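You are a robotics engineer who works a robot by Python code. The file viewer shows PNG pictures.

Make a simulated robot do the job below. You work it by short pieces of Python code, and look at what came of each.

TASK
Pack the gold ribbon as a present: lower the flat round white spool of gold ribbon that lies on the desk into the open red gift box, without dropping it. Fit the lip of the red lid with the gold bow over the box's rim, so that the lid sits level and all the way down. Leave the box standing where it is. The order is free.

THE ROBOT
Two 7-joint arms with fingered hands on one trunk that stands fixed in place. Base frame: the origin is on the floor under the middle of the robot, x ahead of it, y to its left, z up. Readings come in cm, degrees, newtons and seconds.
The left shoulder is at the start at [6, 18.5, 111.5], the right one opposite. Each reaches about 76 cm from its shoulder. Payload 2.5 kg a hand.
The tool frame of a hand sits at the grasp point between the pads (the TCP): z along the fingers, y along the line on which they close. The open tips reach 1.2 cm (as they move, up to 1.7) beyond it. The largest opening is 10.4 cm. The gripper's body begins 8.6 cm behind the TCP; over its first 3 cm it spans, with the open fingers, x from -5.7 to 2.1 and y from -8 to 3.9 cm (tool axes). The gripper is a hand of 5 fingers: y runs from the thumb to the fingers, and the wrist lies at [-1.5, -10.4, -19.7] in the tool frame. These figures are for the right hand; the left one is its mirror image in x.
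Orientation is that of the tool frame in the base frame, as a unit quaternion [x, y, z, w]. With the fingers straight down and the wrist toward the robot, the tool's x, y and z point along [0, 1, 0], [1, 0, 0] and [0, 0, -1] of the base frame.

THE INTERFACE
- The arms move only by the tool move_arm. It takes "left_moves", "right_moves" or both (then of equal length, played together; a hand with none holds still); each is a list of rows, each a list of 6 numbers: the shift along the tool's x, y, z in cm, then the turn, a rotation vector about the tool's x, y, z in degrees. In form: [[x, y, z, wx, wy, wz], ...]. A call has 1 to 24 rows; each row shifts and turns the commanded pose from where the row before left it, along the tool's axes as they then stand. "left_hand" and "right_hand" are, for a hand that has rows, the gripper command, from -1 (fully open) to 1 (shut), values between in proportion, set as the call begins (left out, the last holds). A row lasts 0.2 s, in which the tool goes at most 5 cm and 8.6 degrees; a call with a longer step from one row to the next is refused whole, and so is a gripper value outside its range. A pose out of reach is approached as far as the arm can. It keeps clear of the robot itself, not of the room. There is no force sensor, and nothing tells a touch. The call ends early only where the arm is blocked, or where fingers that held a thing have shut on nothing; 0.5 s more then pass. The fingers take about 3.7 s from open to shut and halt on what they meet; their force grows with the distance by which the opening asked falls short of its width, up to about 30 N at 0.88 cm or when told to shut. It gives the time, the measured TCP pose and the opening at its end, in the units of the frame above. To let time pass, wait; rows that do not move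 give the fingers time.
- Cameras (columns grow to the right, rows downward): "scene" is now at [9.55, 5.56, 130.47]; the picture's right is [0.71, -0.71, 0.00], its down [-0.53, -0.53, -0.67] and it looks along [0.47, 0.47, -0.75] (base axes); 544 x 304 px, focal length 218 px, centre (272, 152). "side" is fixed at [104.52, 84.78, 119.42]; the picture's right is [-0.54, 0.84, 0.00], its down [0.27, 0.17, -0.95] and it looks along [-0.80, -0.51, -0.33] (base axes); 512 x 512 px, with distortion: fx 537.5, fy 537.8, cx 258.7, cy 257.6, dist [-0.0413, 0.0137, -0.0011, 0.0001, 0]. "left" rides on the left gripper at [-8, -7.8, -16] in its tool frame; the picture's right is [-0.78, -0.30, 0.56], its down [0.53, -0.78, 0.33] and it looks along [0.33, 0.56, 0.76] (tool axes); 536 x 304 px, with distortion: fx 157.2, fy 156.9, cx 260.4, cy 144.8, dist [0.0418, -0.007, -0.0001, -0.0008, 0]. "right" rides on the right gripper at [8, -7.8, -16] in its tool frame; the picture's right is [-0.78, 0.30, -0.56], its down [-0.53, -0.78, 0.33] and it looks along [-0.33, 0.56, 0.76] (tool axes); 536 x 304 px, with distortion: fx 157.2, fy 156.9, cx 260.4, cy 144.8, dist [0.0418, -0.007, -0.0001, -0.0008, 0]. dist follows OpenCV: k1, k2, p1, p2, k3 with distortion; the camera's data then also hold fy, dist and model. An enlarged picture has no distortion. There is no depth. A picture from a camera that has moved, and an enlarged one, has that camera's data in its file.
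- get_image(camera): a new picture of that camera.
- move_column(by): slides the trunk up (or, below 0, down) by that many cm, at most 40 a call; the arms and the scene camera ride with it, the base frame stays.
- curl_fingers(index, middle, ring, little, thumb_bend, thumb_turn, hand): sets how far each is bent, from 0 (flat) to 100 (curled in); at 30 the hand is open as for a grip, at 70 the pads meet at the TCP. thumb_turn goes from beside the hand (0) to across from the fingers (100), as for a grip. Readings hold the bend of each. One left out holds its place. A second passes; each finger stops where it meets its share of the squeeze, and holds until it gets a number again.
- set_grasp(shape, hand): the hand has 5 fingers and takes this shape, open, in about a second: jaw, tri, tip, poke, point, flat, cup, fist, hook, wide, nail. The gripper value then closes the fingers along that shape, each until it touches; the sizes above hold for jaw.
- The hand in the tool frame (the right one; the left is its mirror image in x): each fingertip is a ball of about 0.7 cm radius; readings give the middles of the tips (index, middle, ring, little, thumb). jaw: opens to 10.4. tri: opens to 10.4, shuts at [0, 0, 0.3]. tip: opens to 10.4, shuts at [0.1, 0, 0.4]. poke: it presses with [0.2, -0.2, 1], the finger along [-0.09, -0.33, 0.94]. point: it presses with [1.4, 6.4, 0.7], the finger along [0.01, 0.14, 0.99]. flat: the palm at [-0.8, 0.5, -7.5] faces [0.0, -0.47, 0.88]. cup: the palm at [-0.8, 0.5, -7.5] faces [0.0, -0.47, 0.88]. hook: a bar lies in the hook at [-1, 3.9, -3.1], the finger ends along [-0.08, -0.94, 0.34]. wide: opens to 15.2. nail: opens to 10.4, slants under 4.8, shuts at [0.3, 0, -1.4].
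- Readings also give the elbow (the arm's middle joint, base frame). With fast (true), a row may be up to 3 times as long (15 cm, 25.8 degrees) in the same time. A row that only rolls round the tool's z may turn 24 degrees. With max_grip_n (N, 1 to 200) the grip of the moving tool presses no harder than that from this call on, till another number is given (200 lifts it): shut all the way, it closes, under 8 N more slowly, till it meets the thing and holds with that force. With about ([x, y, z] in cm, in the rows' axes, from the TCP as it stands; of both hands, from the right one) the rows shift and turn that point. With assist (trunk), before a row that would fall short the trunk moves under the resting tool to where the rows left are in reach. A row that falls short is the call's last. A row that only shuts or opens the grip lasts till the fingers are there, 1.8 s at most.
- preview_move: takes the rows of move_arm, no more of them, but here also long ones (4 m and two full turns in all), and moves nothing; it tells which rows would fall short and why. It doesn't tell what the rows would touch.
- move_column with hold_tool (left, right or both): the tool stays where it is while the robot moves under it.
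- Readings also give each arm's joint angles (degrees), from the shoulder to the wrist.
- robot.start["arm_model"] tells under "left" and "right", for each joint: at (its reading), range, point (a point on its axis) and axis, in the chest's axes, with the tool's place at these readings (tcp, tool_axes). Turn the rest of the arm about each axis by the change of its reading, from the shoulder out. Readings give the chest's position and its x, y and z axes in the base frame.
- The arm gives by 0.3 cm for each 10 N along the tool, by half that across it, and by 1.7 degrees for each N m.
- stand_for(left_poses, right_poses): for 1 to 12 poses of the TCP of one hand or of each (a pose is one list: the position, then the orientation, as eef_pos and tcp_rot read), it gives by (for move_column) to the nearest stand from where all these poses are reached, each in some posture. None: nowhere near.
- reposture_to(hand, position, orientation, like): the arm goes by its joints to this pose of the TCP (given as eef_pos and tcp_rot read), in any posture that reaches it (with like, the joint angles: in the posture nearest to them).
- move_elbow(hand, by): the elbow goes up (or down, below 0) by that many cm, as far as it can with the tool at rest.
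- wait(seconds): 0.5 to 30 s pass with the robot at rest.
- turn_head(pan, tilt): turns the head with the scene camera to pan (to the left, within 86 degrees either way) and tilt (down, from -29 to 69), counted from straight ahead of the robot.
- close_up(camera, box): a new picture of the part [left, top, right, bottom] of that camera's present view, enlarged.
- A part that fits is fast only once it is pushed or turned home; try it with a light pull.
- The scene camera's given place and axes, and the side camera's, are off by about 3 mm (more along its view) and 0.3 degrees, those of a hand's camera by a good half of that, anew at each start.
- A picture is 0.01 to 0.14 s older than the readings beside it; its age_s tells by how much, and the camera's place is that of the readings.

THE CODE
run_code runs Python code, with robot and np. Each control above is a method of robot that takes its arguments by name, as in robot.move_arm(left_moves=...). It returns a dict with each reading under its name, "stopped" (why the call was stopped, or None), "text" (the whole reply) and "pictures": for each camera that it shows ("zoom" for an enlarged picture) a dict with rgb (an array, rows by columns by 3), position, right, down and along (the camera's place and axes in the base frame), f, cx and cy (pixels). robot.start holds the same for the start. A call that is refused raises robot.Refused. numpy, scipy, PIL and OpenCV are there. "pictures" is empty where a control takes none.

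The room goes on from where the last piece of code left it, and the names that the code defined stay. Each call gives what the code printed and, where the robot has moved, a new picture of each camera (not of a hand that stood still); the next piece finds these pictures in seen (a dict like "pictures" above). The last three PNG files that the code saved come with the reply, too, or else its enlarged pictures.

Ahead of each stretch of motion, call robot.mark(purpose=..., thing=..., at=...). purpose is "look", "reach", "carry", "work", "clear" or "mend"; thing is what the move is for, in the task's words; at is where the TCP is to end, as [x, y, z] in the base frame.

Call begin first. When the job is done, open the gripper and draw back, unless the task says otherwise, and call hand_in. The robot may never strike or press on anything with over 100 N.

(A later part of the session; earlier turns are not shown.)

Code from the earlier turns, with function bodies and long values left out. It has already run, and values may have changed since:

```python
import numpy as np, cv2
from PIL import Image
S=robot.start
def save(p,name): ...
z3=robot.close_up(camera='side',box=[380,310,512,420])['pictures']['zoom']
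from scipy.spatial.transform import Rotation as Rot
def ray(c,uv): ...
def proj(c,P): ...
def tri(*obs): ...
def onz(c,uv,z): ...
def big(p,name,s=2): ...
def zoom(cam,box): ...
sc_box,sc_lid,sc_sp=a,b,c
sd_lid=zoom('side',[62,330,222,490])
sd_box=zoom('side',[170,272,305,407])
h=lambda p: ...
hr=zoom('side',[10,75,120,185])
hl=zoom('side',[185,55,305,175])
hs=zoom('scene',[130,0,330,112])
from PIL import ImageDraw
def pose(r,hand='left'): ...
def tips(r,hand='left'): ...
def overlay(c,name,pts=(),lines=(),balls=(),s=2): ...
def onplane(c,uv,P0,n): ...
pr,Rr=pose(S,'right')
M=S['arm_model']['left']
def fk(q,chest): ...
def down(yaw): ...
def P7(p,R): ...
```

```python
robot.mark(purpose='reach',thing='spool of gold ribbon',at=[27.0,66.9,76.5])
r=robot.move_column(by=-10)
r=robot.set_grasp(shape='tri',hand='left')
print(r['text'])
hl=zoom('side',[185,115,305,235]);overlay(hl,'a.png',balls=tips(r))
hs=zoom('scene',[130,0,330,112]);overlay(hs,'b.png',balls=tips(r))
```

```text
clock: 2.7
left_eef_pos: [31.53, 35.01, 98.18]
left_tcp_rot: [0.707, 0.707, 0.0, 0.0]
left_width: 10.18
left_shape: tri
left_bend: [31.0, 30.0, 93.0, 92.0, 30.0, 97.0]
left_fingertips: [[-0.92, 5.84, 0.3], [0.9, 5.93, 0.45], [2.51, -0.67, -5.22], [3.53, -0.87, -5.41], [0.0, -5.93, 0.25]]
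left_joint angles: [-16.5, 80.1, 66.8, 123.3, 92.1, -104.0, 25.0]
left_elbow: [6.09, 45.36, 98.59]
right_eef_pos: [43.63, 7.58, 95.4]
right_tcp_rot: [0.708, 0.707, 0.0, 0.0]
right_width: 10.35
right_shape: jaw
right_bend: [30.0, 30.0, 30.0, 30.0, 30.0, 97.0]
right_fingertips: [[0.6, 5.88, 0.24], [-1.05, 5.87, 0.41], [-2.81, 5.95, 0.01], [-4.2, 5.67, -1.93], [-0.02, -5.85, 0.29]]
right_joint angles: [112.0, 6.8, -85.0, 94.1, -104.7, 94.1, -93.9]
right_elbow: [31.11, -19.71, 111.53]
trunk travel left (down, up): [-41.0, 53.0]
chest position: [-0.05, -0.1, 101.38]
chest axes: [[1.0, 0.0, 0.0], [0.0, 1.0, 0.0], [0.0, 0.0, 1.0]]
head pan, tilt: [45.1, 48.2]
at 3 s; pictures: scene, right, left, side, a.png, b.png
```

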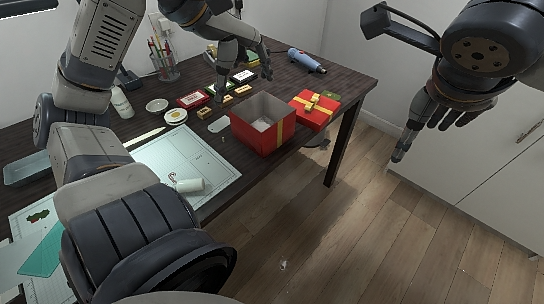

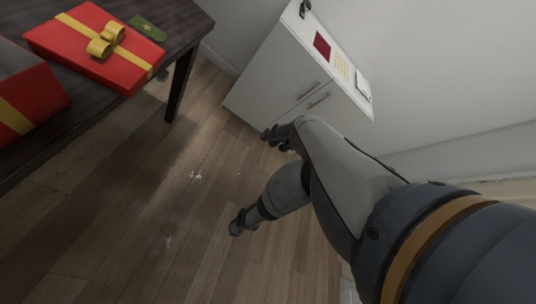

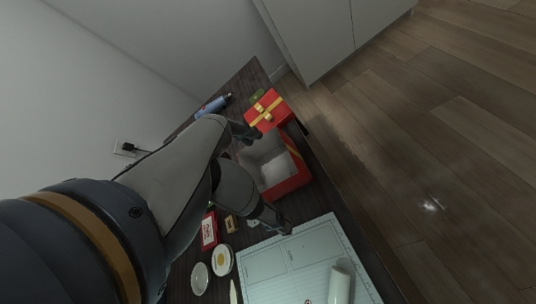

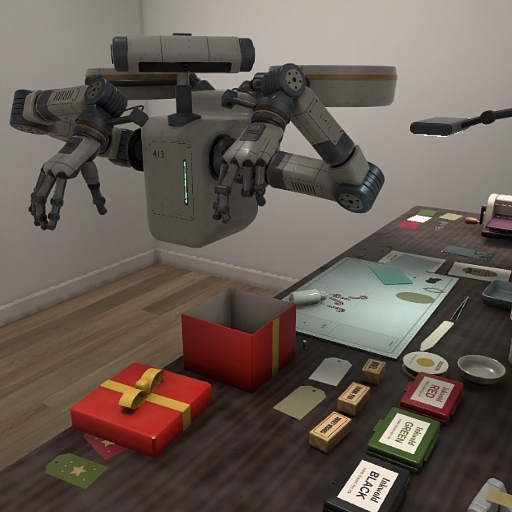

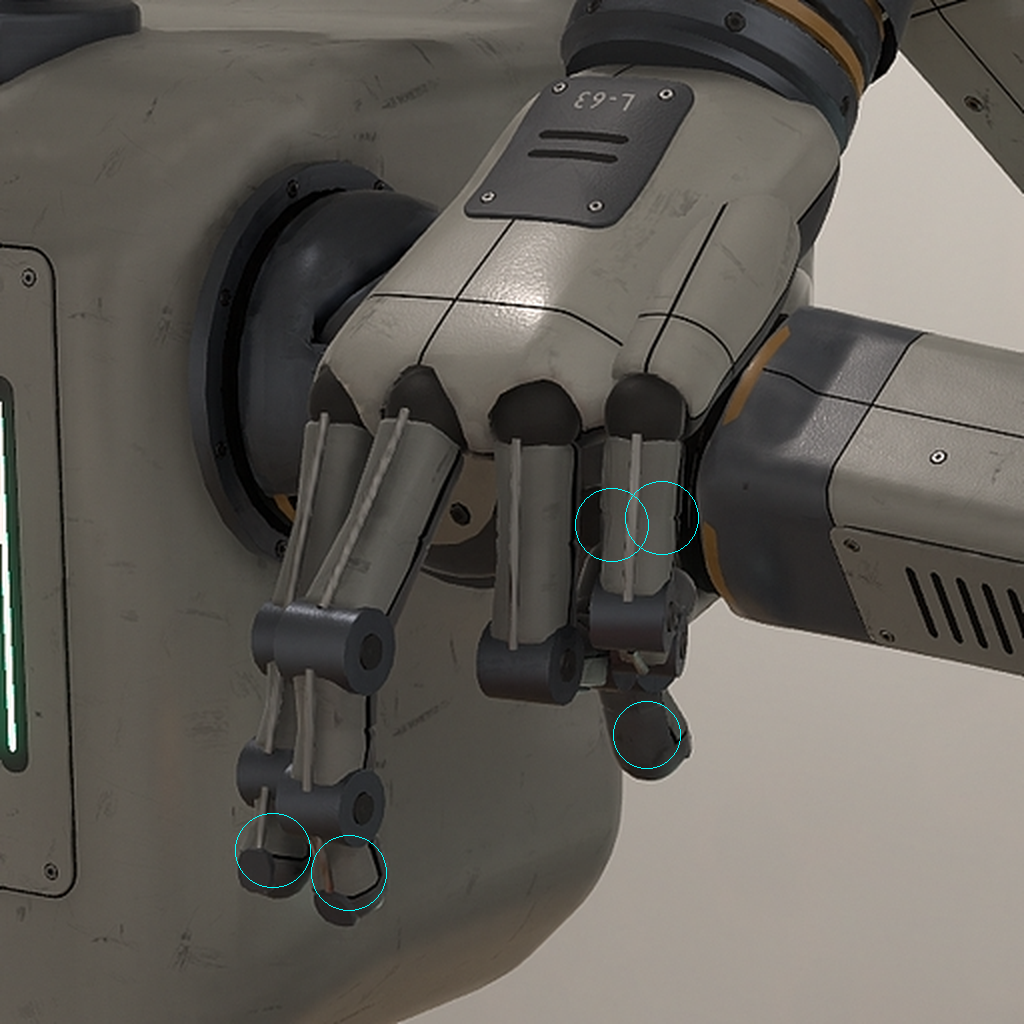

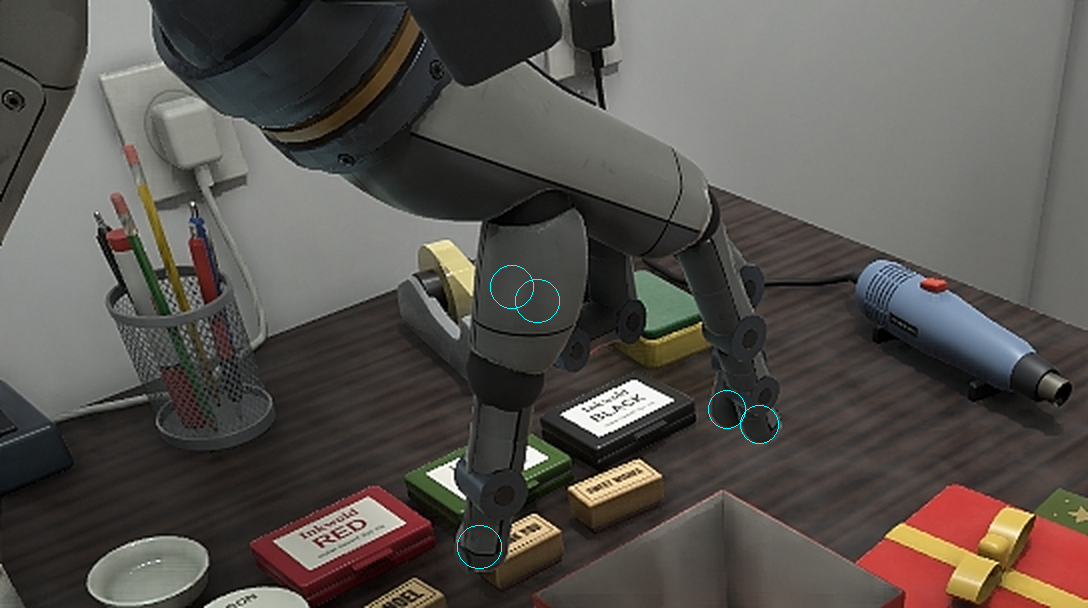

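```python
from scipy.spatial.transform import Slerp
from scipy.interpolate import CubicSpline
cur=r
sc0=S['pictures']['scene']
print('cup',onz(sc0,(177,98),75),'glue',onz(sc0,(140,136),75))
print('dish r',[np.linalg.norm(onz(z3,p,76.63)[:2]-[24.88,74.98]) for p in [(298,250),(486,276),(380,216),(410,307)]])
CMD=[np.array([31.52,35.05,98.22]),down(0)]
def rows_from(poses,start=None):
    p,R=start or CMD;rows=[]
    for q,Q in poses:
        rows.append([float(x) for x in list(R.inv().apply(np.array(q)-p))+list(np.degrees((R.inv()*Q).as_rotvec()))]);p,R=np.array(q),Q
    return rows
def ease(n,a=0.25):
    t=(np.arange(n)+0.5)/n;v=np.minimum(1,np.minimum(t,1-t)/a);return np.cumsum(v)/v.sum()
def bez(ctrl,s):
    from math import comb
    ctrl=np.array(ctrl,float);m=len(ctrl)-1
    f=lambda t:sum(comb(m,i)*np.outer(t**i*(1-t)**(m-i),ctrl[i]) for i in range(m+1))
    t=np.linspace(0,1,400);P=f(t);L=np.r_[0,np.cumsum(np.linalg.norm(np.diff(P,axis=0),axis=1))]
    return f(np.interp(s,L/L[-1],t))
def line(p,R,n):
    s=ease(n) if n>2 else np.arange(1,n+1)/n
    rv=(R*CMD[1].inv()).as_rotvec()
    return [(CMD[0]+(np.array(p)-CMD[0])*t,Rot.from_rotvec(rv*t)*CMD[1]) for t in s]
def report(r):
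    p,R=pose(r)
    print('stopped',r['stopped'],'clock',r['clock']);print('pos',p,'cmd',CMD[0],'rot err(base)',np.degrees((R*CMD[1].inv()).as_rotvec()))
    print('width',r['left_width'],'bend',r['left_bend']);print('tips tool',r['left_fingertips']);print('tips base',tips(r).round(2).tolist())
    print('joints',r['left_joint angles'],'elbow',r['left_elbow'],'chest',r['chest position'])
def go(poses,**kw):
    global cur
    cur=robot.move_arm(left_moves=rows_from(poses),**kw)
    CMD[0],CMD[1]=np.array(poses[-1][0],float),poses[-1][1]
    report(cur);return cur
s=ease(22,0.2)
P=bez([CMD[0],[29,55,97],[27.03,66.9,94],[27.03,66.9,82]],s)
path=[(p,down(145*t)) for p,t in zip(P,s)]
rows=rows_from(path);print(np.abs(np.array(rows)).max(0))
pv=robot.preview_move(left_moves=rows_from(path+[([27.03,66.9,76.3],down(145))]));print(pv['text'])
```

```text
cup [37.53 92.41 75.  ] glue [16.03 80.17 75.  ]
dish r [np.float64(3.5788760215525643), np.float64(3.5090368887507974), np.float64(3.8895606879967404), np.float64(3.400613315106)]
[2.24 2.   2.09 0.   0.   8.22]
every row is in reach
left fingertips at the last pose, as now bent (base frame): [[22.8, 71.0, 76.0], [21.7, 69.6, 75.9], [26.2, 64.5, 81.5], [25.7, 63.5, 81.8], [31.9, 63.6, 76.1]]
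at 3 s; pictures: scene, side
```

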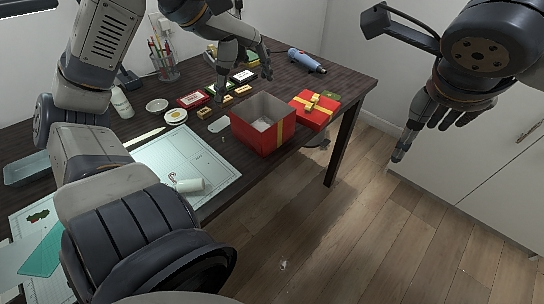

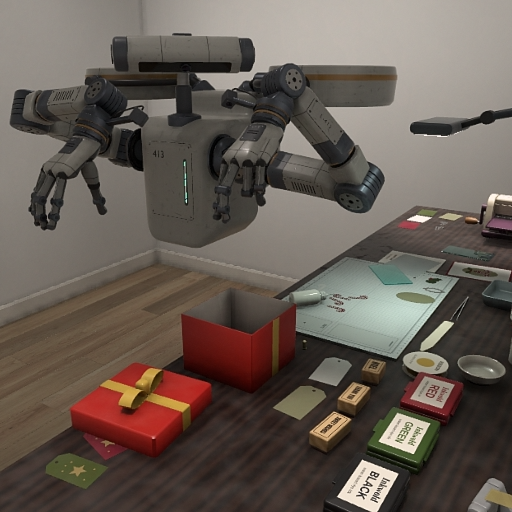

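```python
r=go(path,left_hand=-0.63)
sd=zoom('side',[360,280,490,410]);overlay(sd,'a.png',balls=tips(r))
lc=zoom('left',[190,95,370,260]);
th=np.linspace(0,2*np.pi,60)
circ=lambda c,rad:np.c_[c[0]+rad*np.cos(th),c[1]+rad*np.sin(th),np.full(60,c[2])]
overlay(lc,'b.png',balls=tips(r),lines=[circ([27.03,66.9,76],3.52)],pts=[[27.03,66.9,76]],s=3)
```

```text
stopped None clock 7.5
pos [27.01 67.03 81.98] cmd [27.03 66.9  82.  ] rot err(base) [ 0.05 -0.1  -0.08]
width 8.44 bend [37.0, 38.0, 95.0, 96.0, 38.0, 98.0]
tips tool [[-0.86, 4.89, 0.43], [0.91, 5.03, 0.43], [2.5, -0.77, -5.45], [3.62, -0.86, -6.14], [0.01, -5.0, 0.34]]
tips base [[23.5, 70.54, 81.55], [22.37, 69.18, 81.54], [26.19, 64.54, 87.43], [25.62, 63.57, 88.11], [31.1, 64.15, 81.64]]
joints [-57.6, 105.6, 39.1, 46.9, 75.4, -96.3, 112.8] elbow [14.06, 44.08, 104.56] chest [-0.05, -0.1, 101.4]
at 7 s; pictures: scene, left, side, a.png, b.png
```

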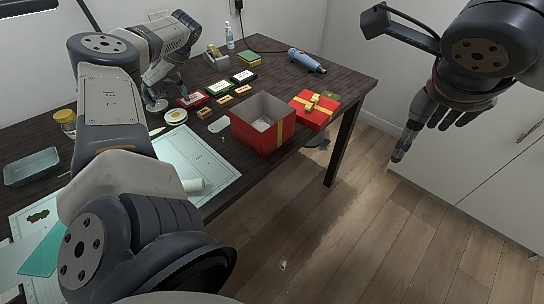

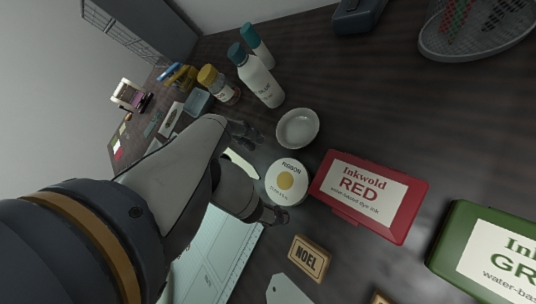

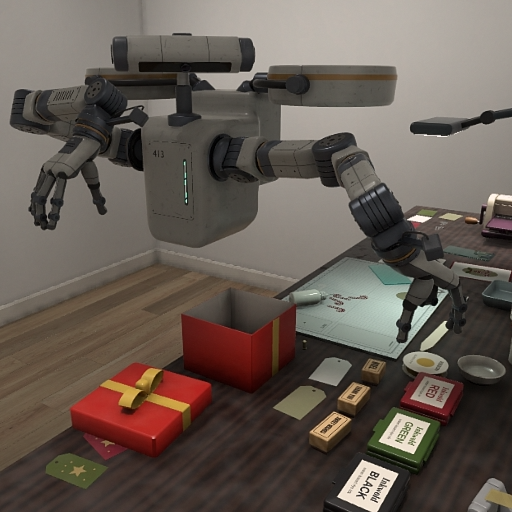

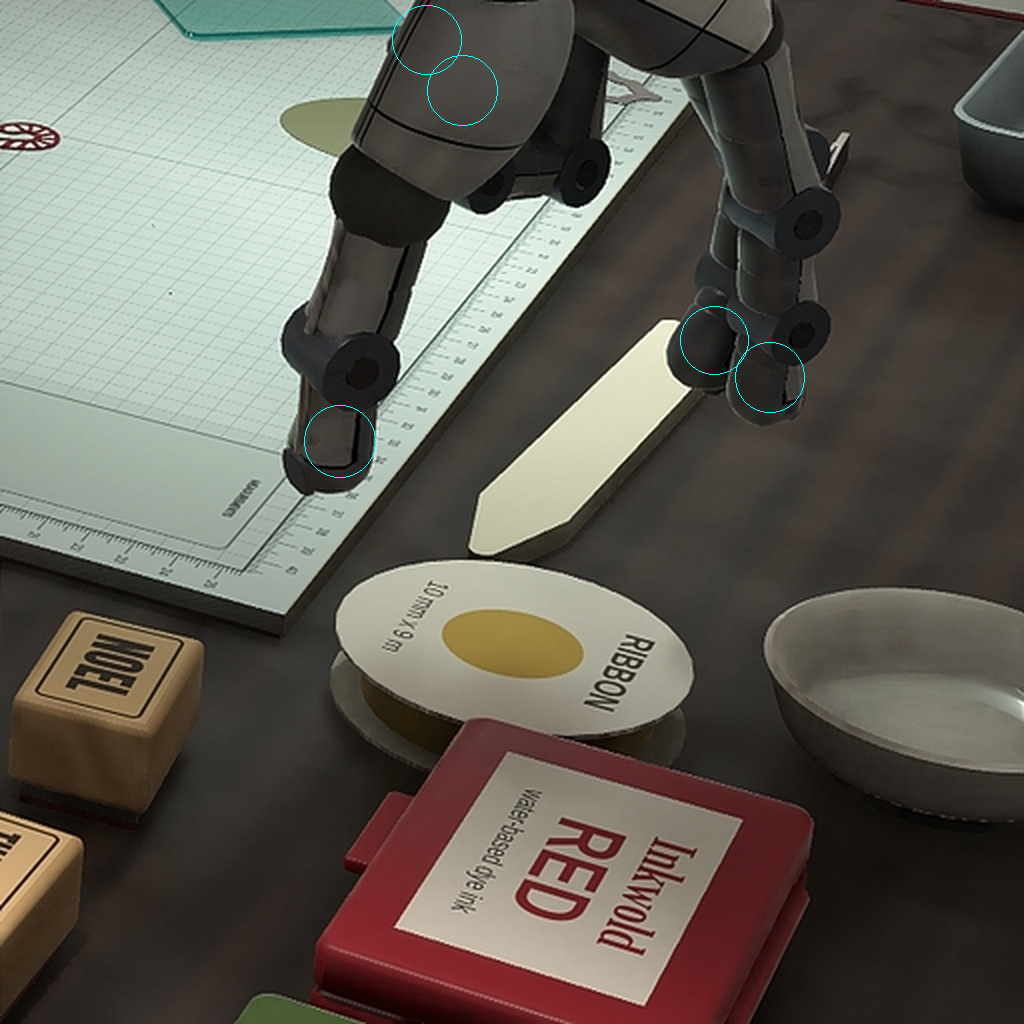

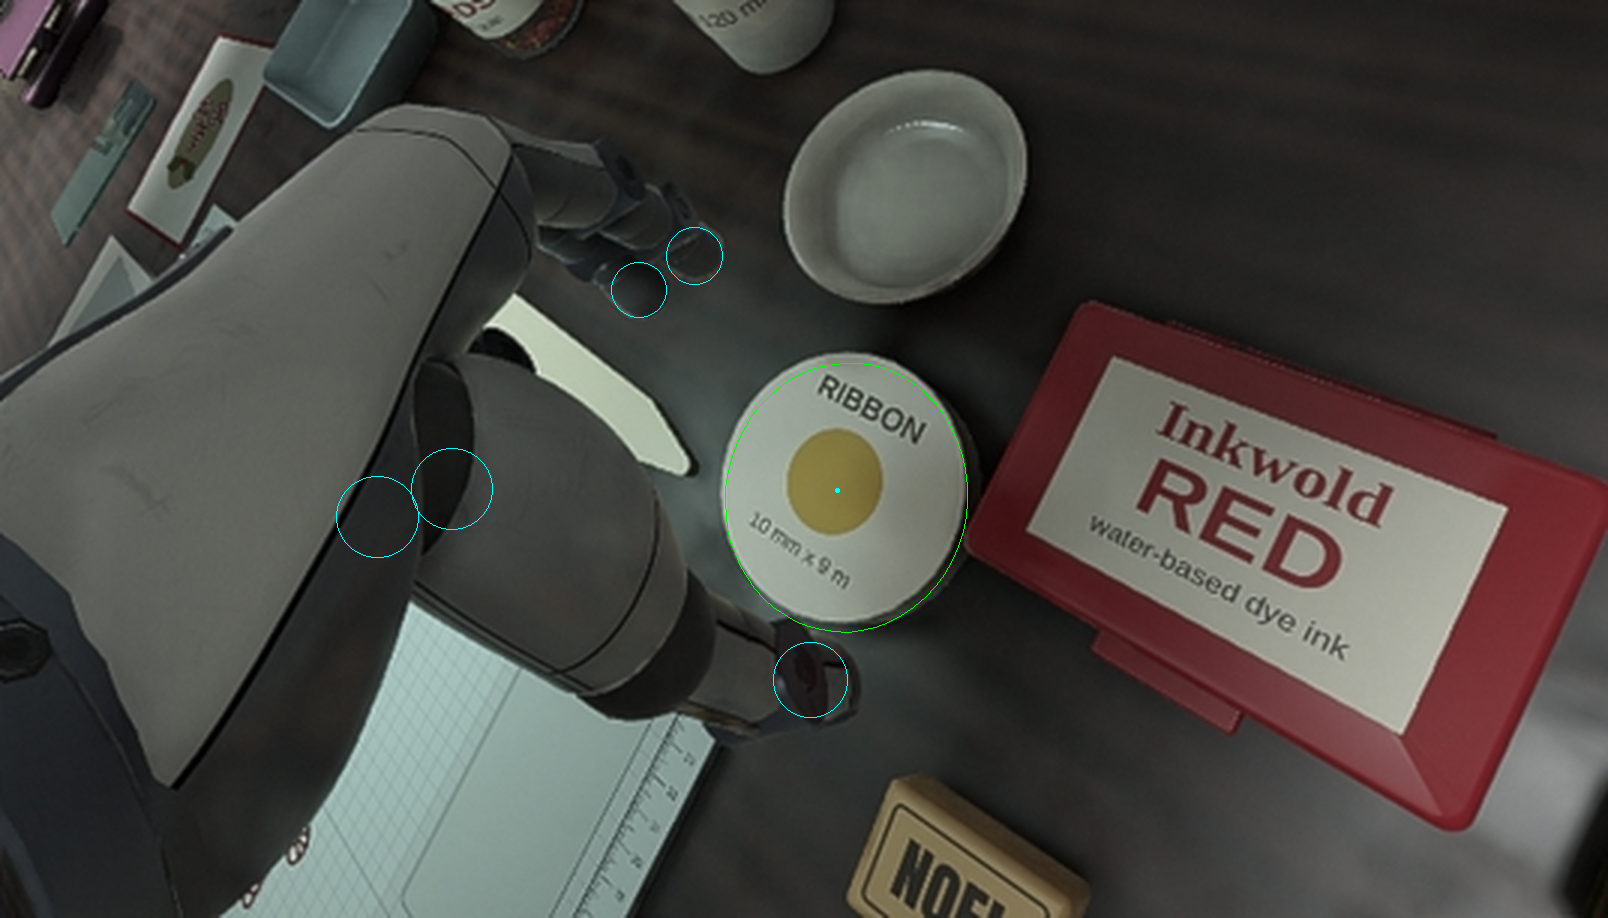

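```python
sz=zoom('scene',[130,80,222,132]);overlay(sz,'a.png',balls=tips(r)[[0,1,4]],lines=[circ([27.03,66.9,76],3.52),circ([27.03,66.9,74.7],3.52)],s=3)
t3=lambda p:(p[0]/3,p[1]/3)
print(tri((lc,t3((835,481))),(sd,h((513,643)))))
print(tri((lc,t3((835,481))),(sc_sp,h((485,324)))))
overlay(sd,'b.png',lines=[circ([27.03,66.9,76],3.52),circ([27.03,66.9,74.7],3.52)])
```

```text
(array([26.86, 67.  , 75.98]), [0.1, 0.1])
(array([26.95, 67.03, 75.98]), [0.12, 0.12])
at 7 s; pictures: a.png, b.png
```

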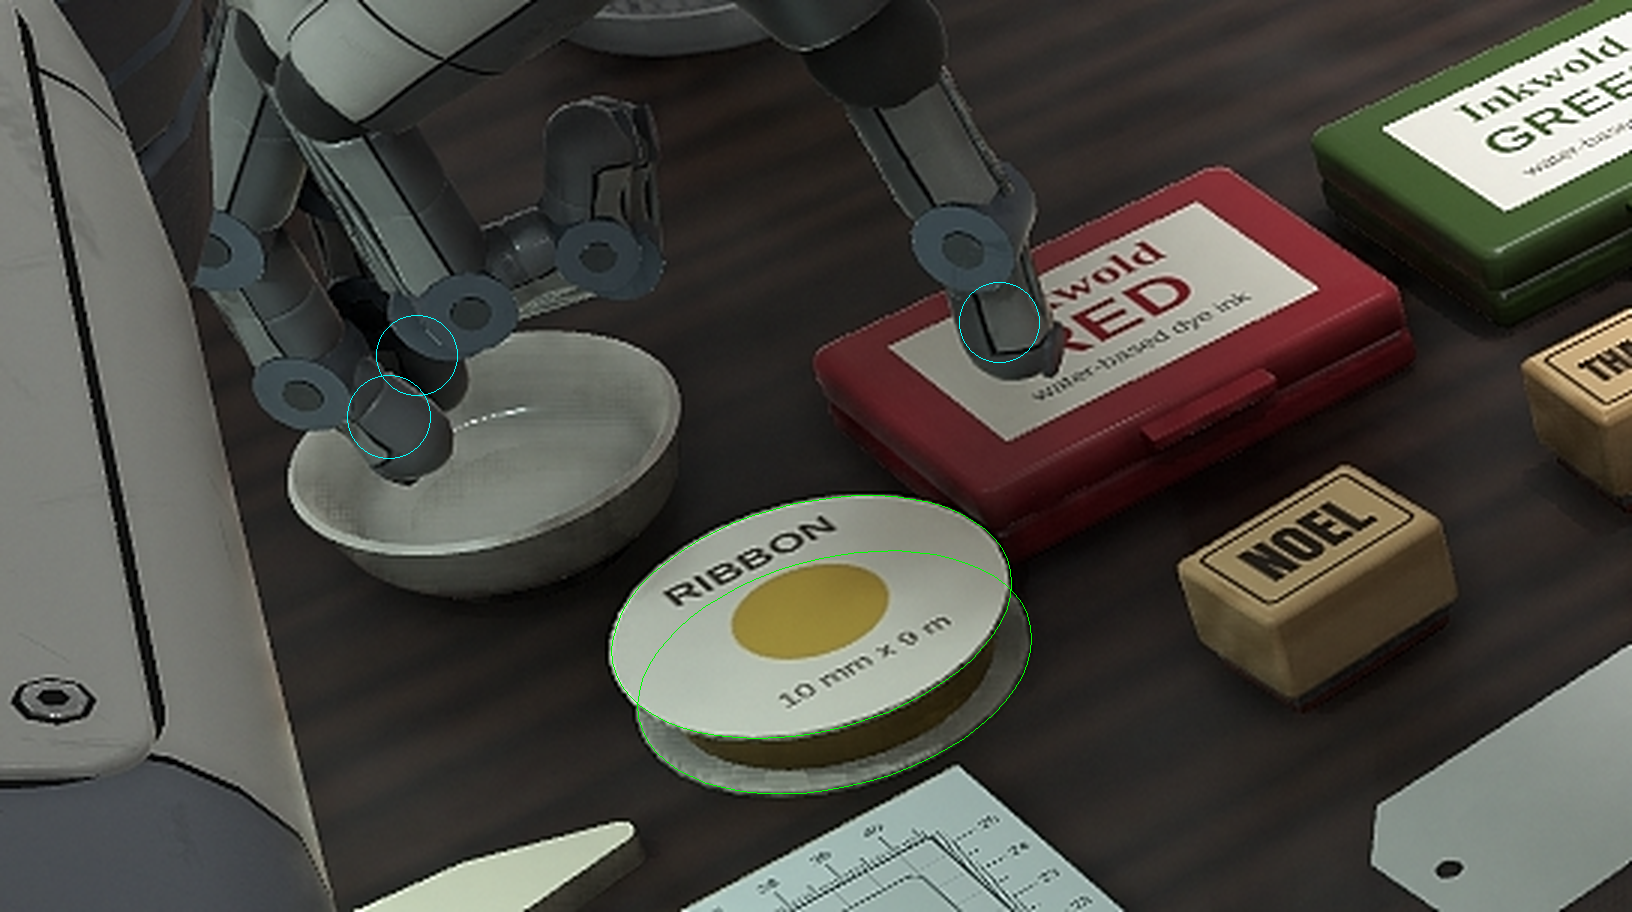

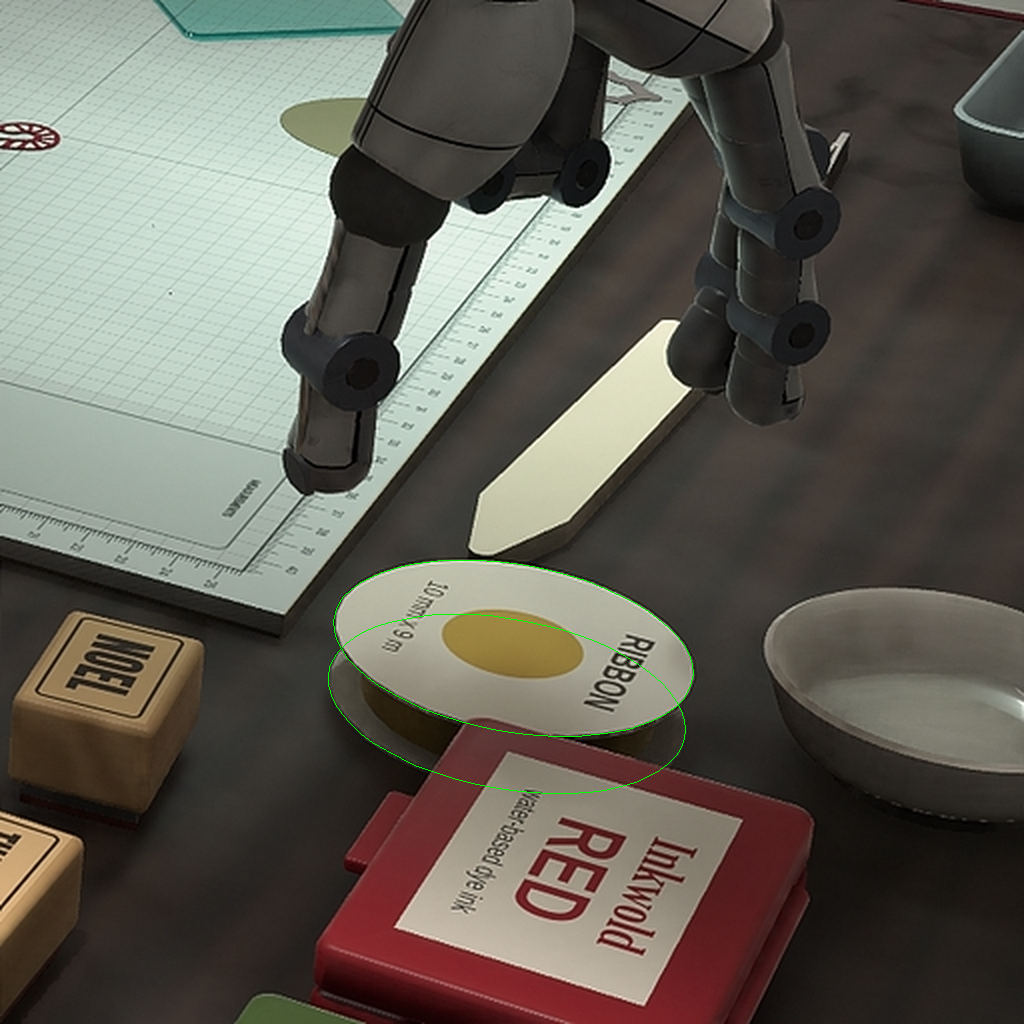

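```python
T=tips(r)
for i,p,q in [(4,(331,451),(1003,335)),(1,(706,351),(408,436)),(0,(764,386),(428,370))]:
    P,e=tri((sd,h(p)),(sz,t3(q)));print(P,e,P-T[i])
p,R=pose(r)
for nm,uv,x in [('mid dip',(303,396),1.7),('mid pip',(212,248),1.7),('little pip',(468,313),5.4),('little dip',(597,256),4.8),('th ip',(963,250),0.9)]:
    print(nm,R.inv().apply(onplane(sz,t3(uv),p+R.apply([x,0,0]),R.apply([1,0,0]))-p))
for nm,uv,x in [('idx dip',(802,332),-1.8),('idx pip',(808,224),-2),('th ip',(362,372),-0.9),('th mcp',(390,195),-0.3)]:
    print(nm,R.inv().apply(onplane(sd,h(uv),p+R.apply([x,0,0]),R.apply([1,0,0]))-p))
```

```text
[31.07 64.03 81.42] [0.05, 0.05] [-0.02 -0.12 -0.22]
[22.44 69.02 81.25] [0.07, 0.07] [ 0.07 -0.16 -0.3 ]
[23.53 70.44 81.31] [0.03, 0.03] [ 0.02 -0.1  -0.23]
mid dip [ 1.7   5.83 -0.65]
mid pip [ 1.7   6.04 -3.53]
little pip [ 5.4   1.22 -4.23]
little dip [ 4.8  -0.74 -4.63]
th ip [ 0.9  -5.05 -1.7 ]
idx dip [-1.8   4.64 -1.05]
idx pip [-2.    4.21 -3.55]
th ip [-0.9  -5.37 -1.65]
th mcp [-0.3  -4.63 -4.97]
at 7 s; pictures: none, as the robot has not moved
```

```python
r=go(line([27.03,66.9,76.22],down(145),6))
sd=zoom('side',[370,300,480,410]);big(sd,'a.png')
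sz=zoom('scene',[130,80,222,132]);big(sz,'b.png',3)
```

```text
stopped None clock 9.0
pos [27.12 66.89 76.26] cmd [27.03 66.9  76.22] rot err(base) [ 0.15 -0.05 -0.23]
width 8.44 bend [37.0, 37.0, 95.0, 96.0, 38.0, 98.0]
tips tool [[-0.86, 4.89, 0.43], [0.91, 5.03, 0.43], [2.5, -0.77, -5.45], [3.62, -0.86, -6.14], [0.01, -5.0, 0.34]]
tips base [[23.62, 70.41, 75.84], [22.49, 69.05, 75.83], [26.3, 64.39, 81.7], [25.73, 63.42, 82.39], [31.2, 64.0, 75.92]]
joints [-65.6, 109.9, 26.3, 45.0, 91.2, -83.6, 116.8] elbow [15.99, 43.64, 104.02] chest [0.03, -0.1, 101.53]
at 9 s; pictures: scene, left, side, a.png, b.png
```

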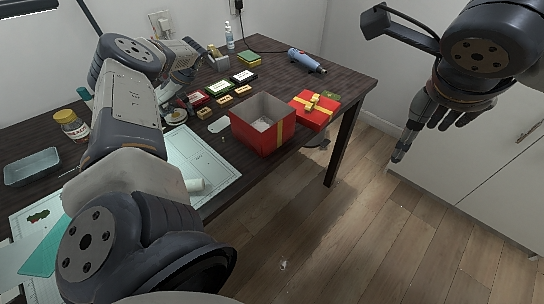

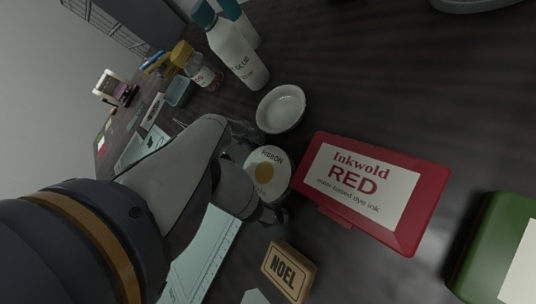

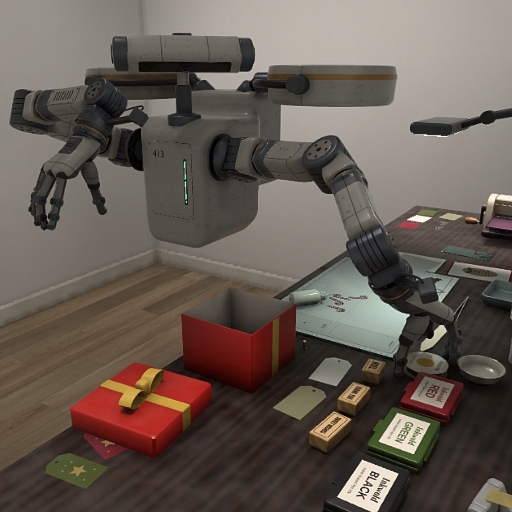

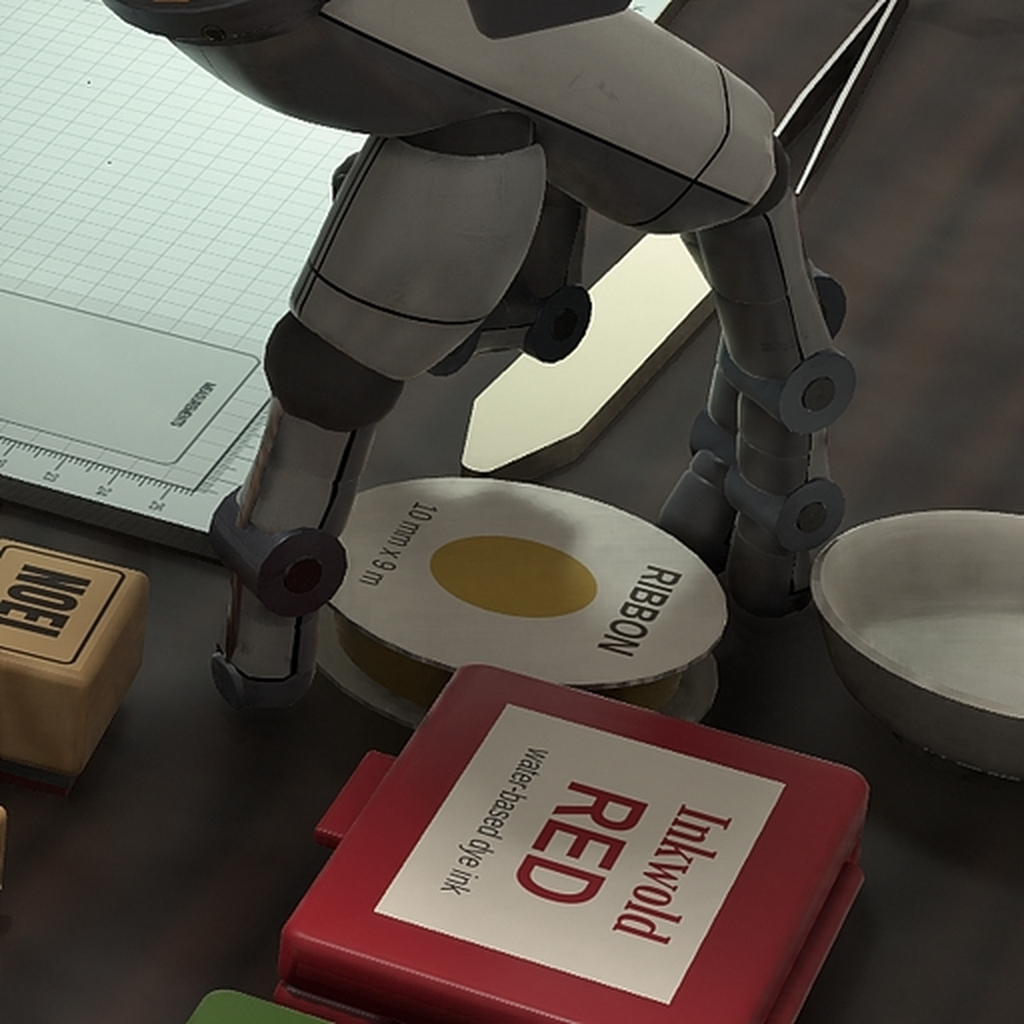

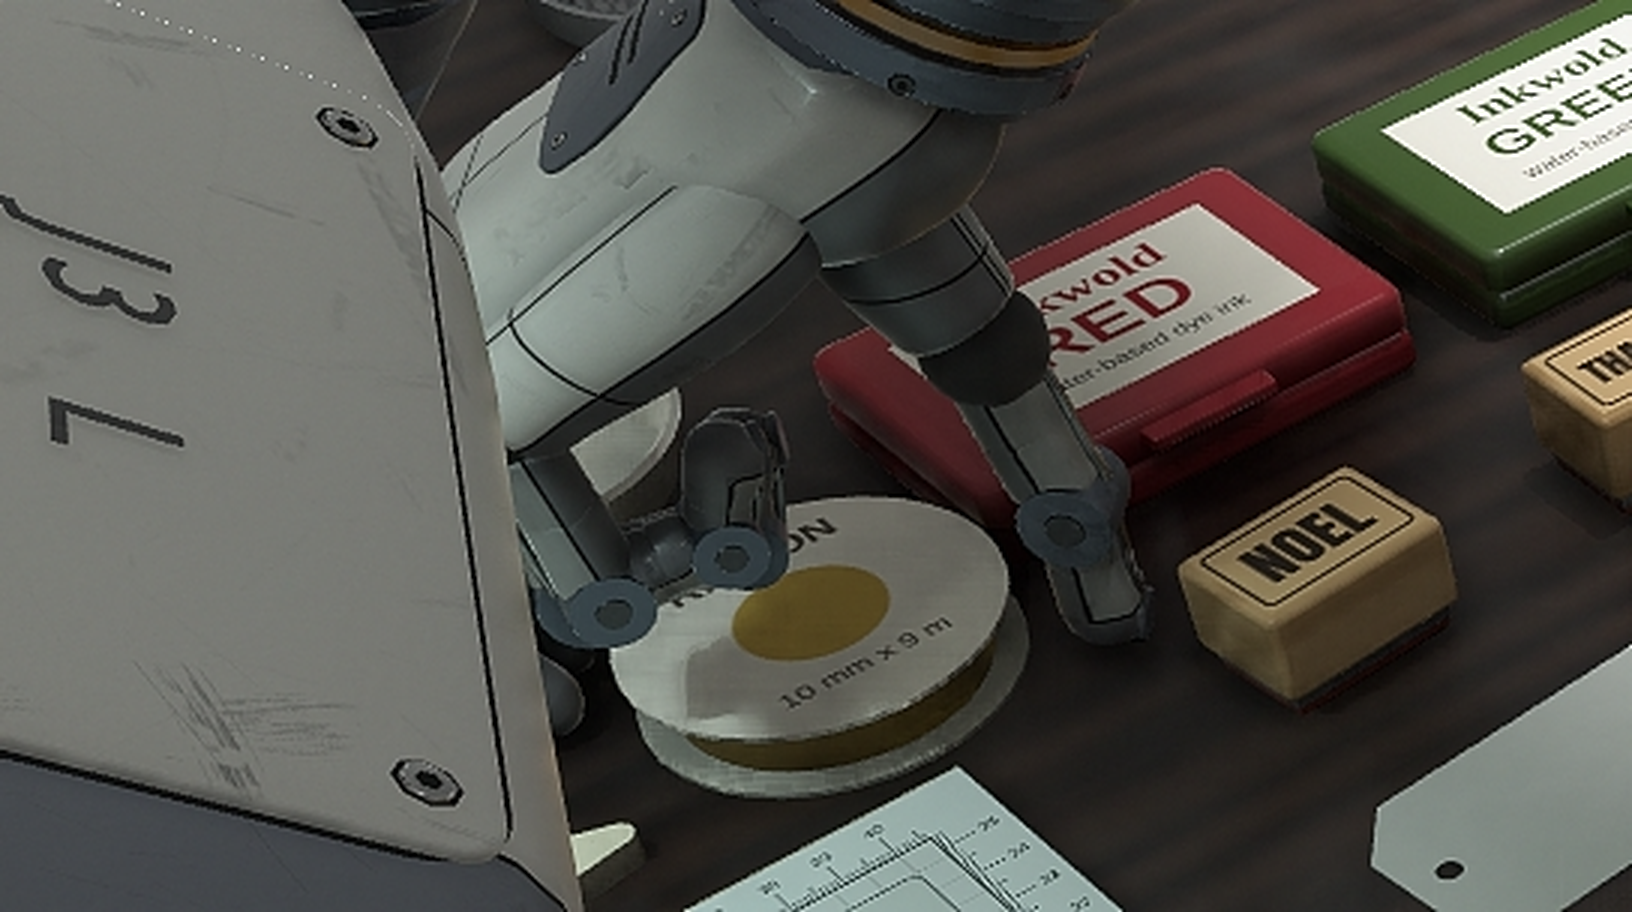

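```python
r=go([(CMD[0],CMD[1])],left_hand=1,max_grip_n=9)
sd=zoom('side',[370,300,480,410]);big(sd,'a.png')
lc=zoom('left',[200,105,330,235]);big(lc,'b.png',3)
```

```text
stopped None clock 10.7
pos [27.07 66.88 76.22] cmd [27.03 66.9  76.22] rot err(base) [ 0.05 -0.1  -0.23]
width 6.38 bend [44.0, 44.0, 99.0, 100.0, 47.0, 100.0]
tips tool [[-0.83, 4.0, 0.34], [0.94, 4.1, 0.37], [2.52, -0.7, -6.11], [3.59, -0.75, -6.62], [-0.06, -3.91, 0.33]]
tips base [[24.28, 69.87, 75.88], [23.18, 68.48, 75.84], [26.18, 64.41, 82.33], [25.6, 63.51, 82.83], [30.3, 64.67, 75.89]]
joints [-65.6, 109.8, 26.3, 45.1, 91.2, -83.6, 116.8] elbow [15.64, 43.7, 103.79] chest [0.03, -0.09, 101.52]
at 11 s; pictures: scene, left, side, a.png, b.png
```

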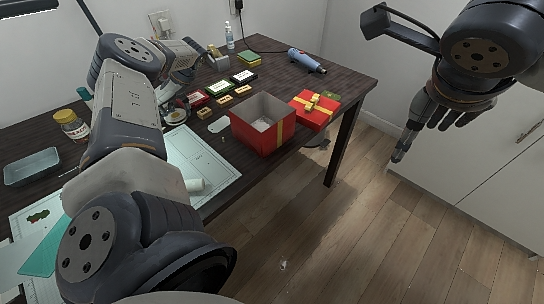

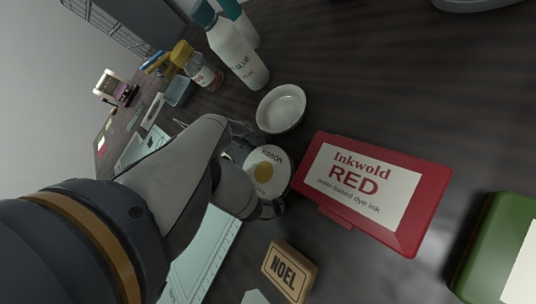

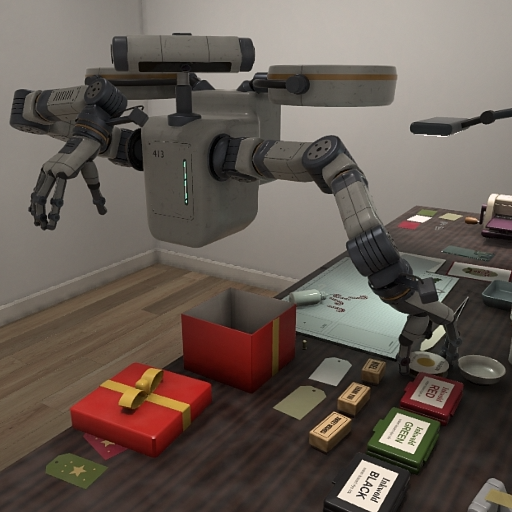

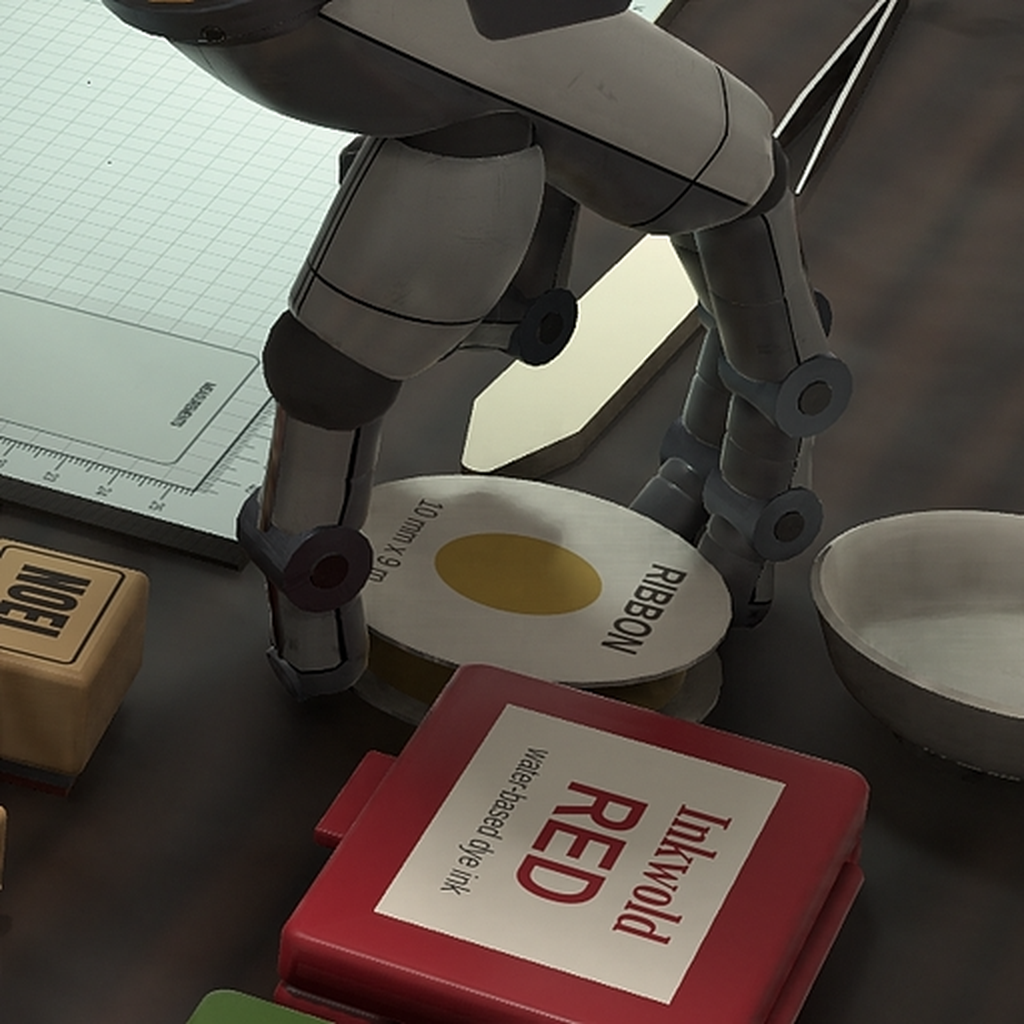

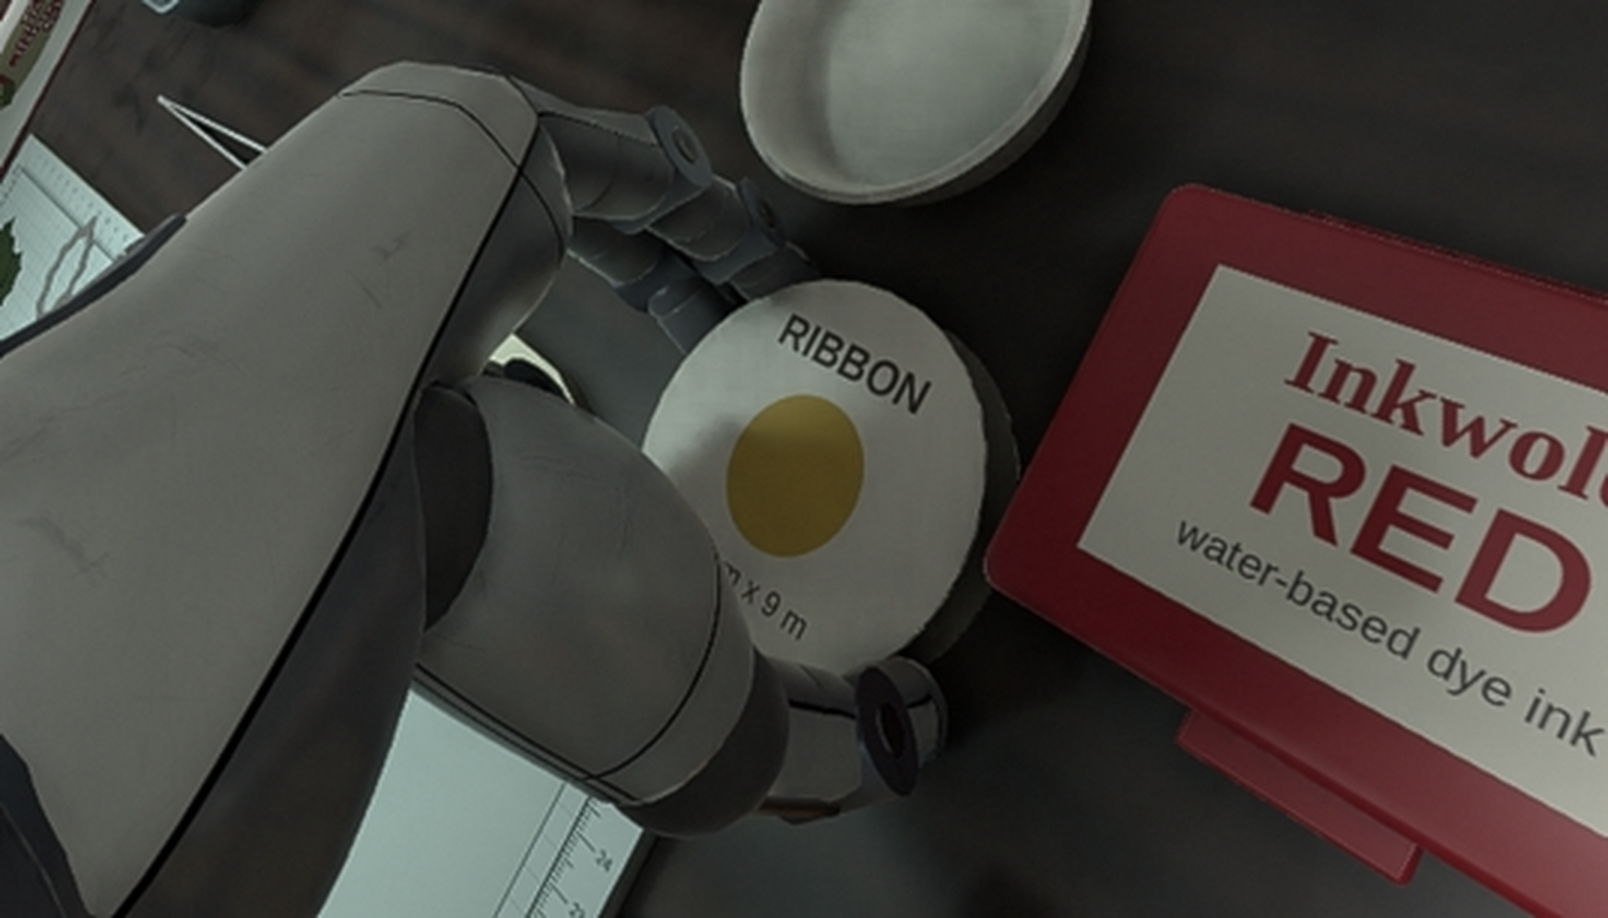

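```python
H=np.array([[0,-4.6,.35,.9],[0,-5,-1.7,1.1],[-.2,-4.7,-5,1.15],[-.4,-4,-7,1.7],[-.85,4.5,.4,.8],[-1.1,4.3,-3.5,1.1],[-1.3,3.1,-7.5,1.1],[.9,5.5,-.7,1.0],[.9,6,-3.6,1.15],[2.9,2.3,-3.3,1],[3,3,-7.5,1.1],[4.6,1.2,-4.2,1],[4,-.7,-4.6,.9],[4.8,2.3,-7.8,1.1],[4.5,0,-9,1.2],[0,0,.5,3.55]])
for yaw in range(0,181,15):
    Q=down(yaw).apply(H[:,:3])[:,:2];lo=(Q-H[:,3:]).min(0);hi=(Q+H[:,3:]).max(0)
    print(yaw,hi-lo,'tcp offset',-(hi+lo)/2)
```

```text
0 [13.25  9.45] tcp offset [-0.53 -1.18]
15 [12.64  9.88] tcp offset [-0.39 -1.39]
30 [11.33 10.45] tcp offset [-0.23 -1.18]
45 [ 9.55 10.93] tcp offset [-0.14 -0.65]
60 [ 9.3  12.23] tcp offset [ 0.45 -0.68]
75 [ 9.1  13.11] tcp offset [ 1.   -0.62]
90 [ 9.45 13.25] tcp offset [ 1.17 -0.53]
105 [ 9.88 12.64] tcp offset [ 1.39 -0.39]
120 [10.45 11.33] tcp offset [ 1.18 -0.23]
135 [10.93  9.55] tcp offset [ 0.65 -0.14]
150 [12.23  9.3 ] tcp offset [0.68 0.45]
165 [13.11  9.1 ] tcp offset [0.62 1.  ]
180 [13.25  9.45] tcp offset [0.53 1.18]
at 11 s; pictures: none, as the robot has not moved
```

```python
Q=down(40).apply(H[:,:3])[:,:2];lo=(Q-H[:,3:]).min(0);hi=(Q+H[:,3:]).max(0);off=-(hi+lo)/2;print(hi-lo,off)
BX=np.array([41.22,41.0]);tx,ty=BX+off
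s=ease(24,0.25)
P=bez([CMD[0],[27.03,66.9,90],[29,63,97],[tx,ty,97],[tx,ty,87.8]],s)
u=np.clip((s-0.06)/0.94,0,1)
path=[(p,down(145-105*t)) for p,t in zip(P,u)]
print(P[::2]);print(np.abs(np.array(rows_from(path))).max(0))
pv=robot.preview_move(left_moves=rows_from(path[1::2]+[([tx,ty,76.5],down(40))]));print(pv['text'])
if 'every row is in reach' in pv['text']:
    robot.mark(purpose='carry',thing='spool of gold ribbon',at=[float(tx),float(ty),76.5])
    r=go(path)
    sd=zoom('side',[160,200,320,360]);sz=zoom('scene',[190,55,340,160]);lc=zoom('left',[190,90,370,270])
    def sq(c,a,z,yaw=0):
        Rz=Rot.from_euler('z',yaw,degrees=True)
        return Rz.apply(np.array([[1,1,0],[1,-1,0],[-1,-1,0],[-1,1,0],[1,1,0]])*a/2)+[c[0],c[1],z]
    for c_,n_,s_ in ((sd,'a.png',2),(sz,'b.png',3),(lc,'c.png',3)): overlay(c_,n_,lines=[sq(BX,13,84.5,0.2)],balls=tips(r)[[0,1,4]],s=s_)
```

```text
[10.1  10.83] [-0.12 -0.84]
[[27.03 66.9  76.43]
 [27.05 66.87 78.07]
 [27.18 66.61 81.35]
 [27.77 65.46 85.89]
 [29.1  62.91 89.87]
 [31.03 59.24 92.51]
 [33.23 55.05 93.89]
 [35.53 50.7  94.27]
 [37.82 46.37 93.69]
 [39.87 42.49 91.96]
 [40.91 40.52 89.59]
 [41.1  40.17 88.01]]
[1.89 2.24 2.32 0.   0.   6.21]
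every row is in reach
left fingertips at the last pose, as now bent (base frame): [[44.7, 42.1, 76.1], [43.6, 43.5, 76.1], [38.9, 41.7, 82.6], [38.2, 42.5, 83.1], [38.1, 37.7, 76.2]]
stopped None clock 16.0
pos [40.99 40.2  87.8 ] cmd [41.1  40.16 87.8 ] rot err(base) [ 0.1  -0.05  0.1 ]
width 6.34 bend [44.0, 45.0, 100.0, 100.0, 47.0, 99.0]
tips tool [[-0.83, 4.0, 0.34], [0.91, 4.04, 0.35], [2.53, -0.43, -6.48], [3.79, -0.62, -7.0], [-0.06, -3.91, 0.33]]
tips base [[44.58, 42.14, 87.47], [43.49, 43.5, 87.46], [39.03, 41.85, 94.28], [38.07, 42.69, 94.8], [38.04, 37.64, 87.46]]
joints [-1.6, 100.6, 8.1, 116.9, 67.4, -77.7, 71.5] elbow [7.68, 44.75, 106.64] chest [0.03, 0.01, 101.46]
at 16 s; pictures: scene, left, side, a.png, b.png, c.png
```

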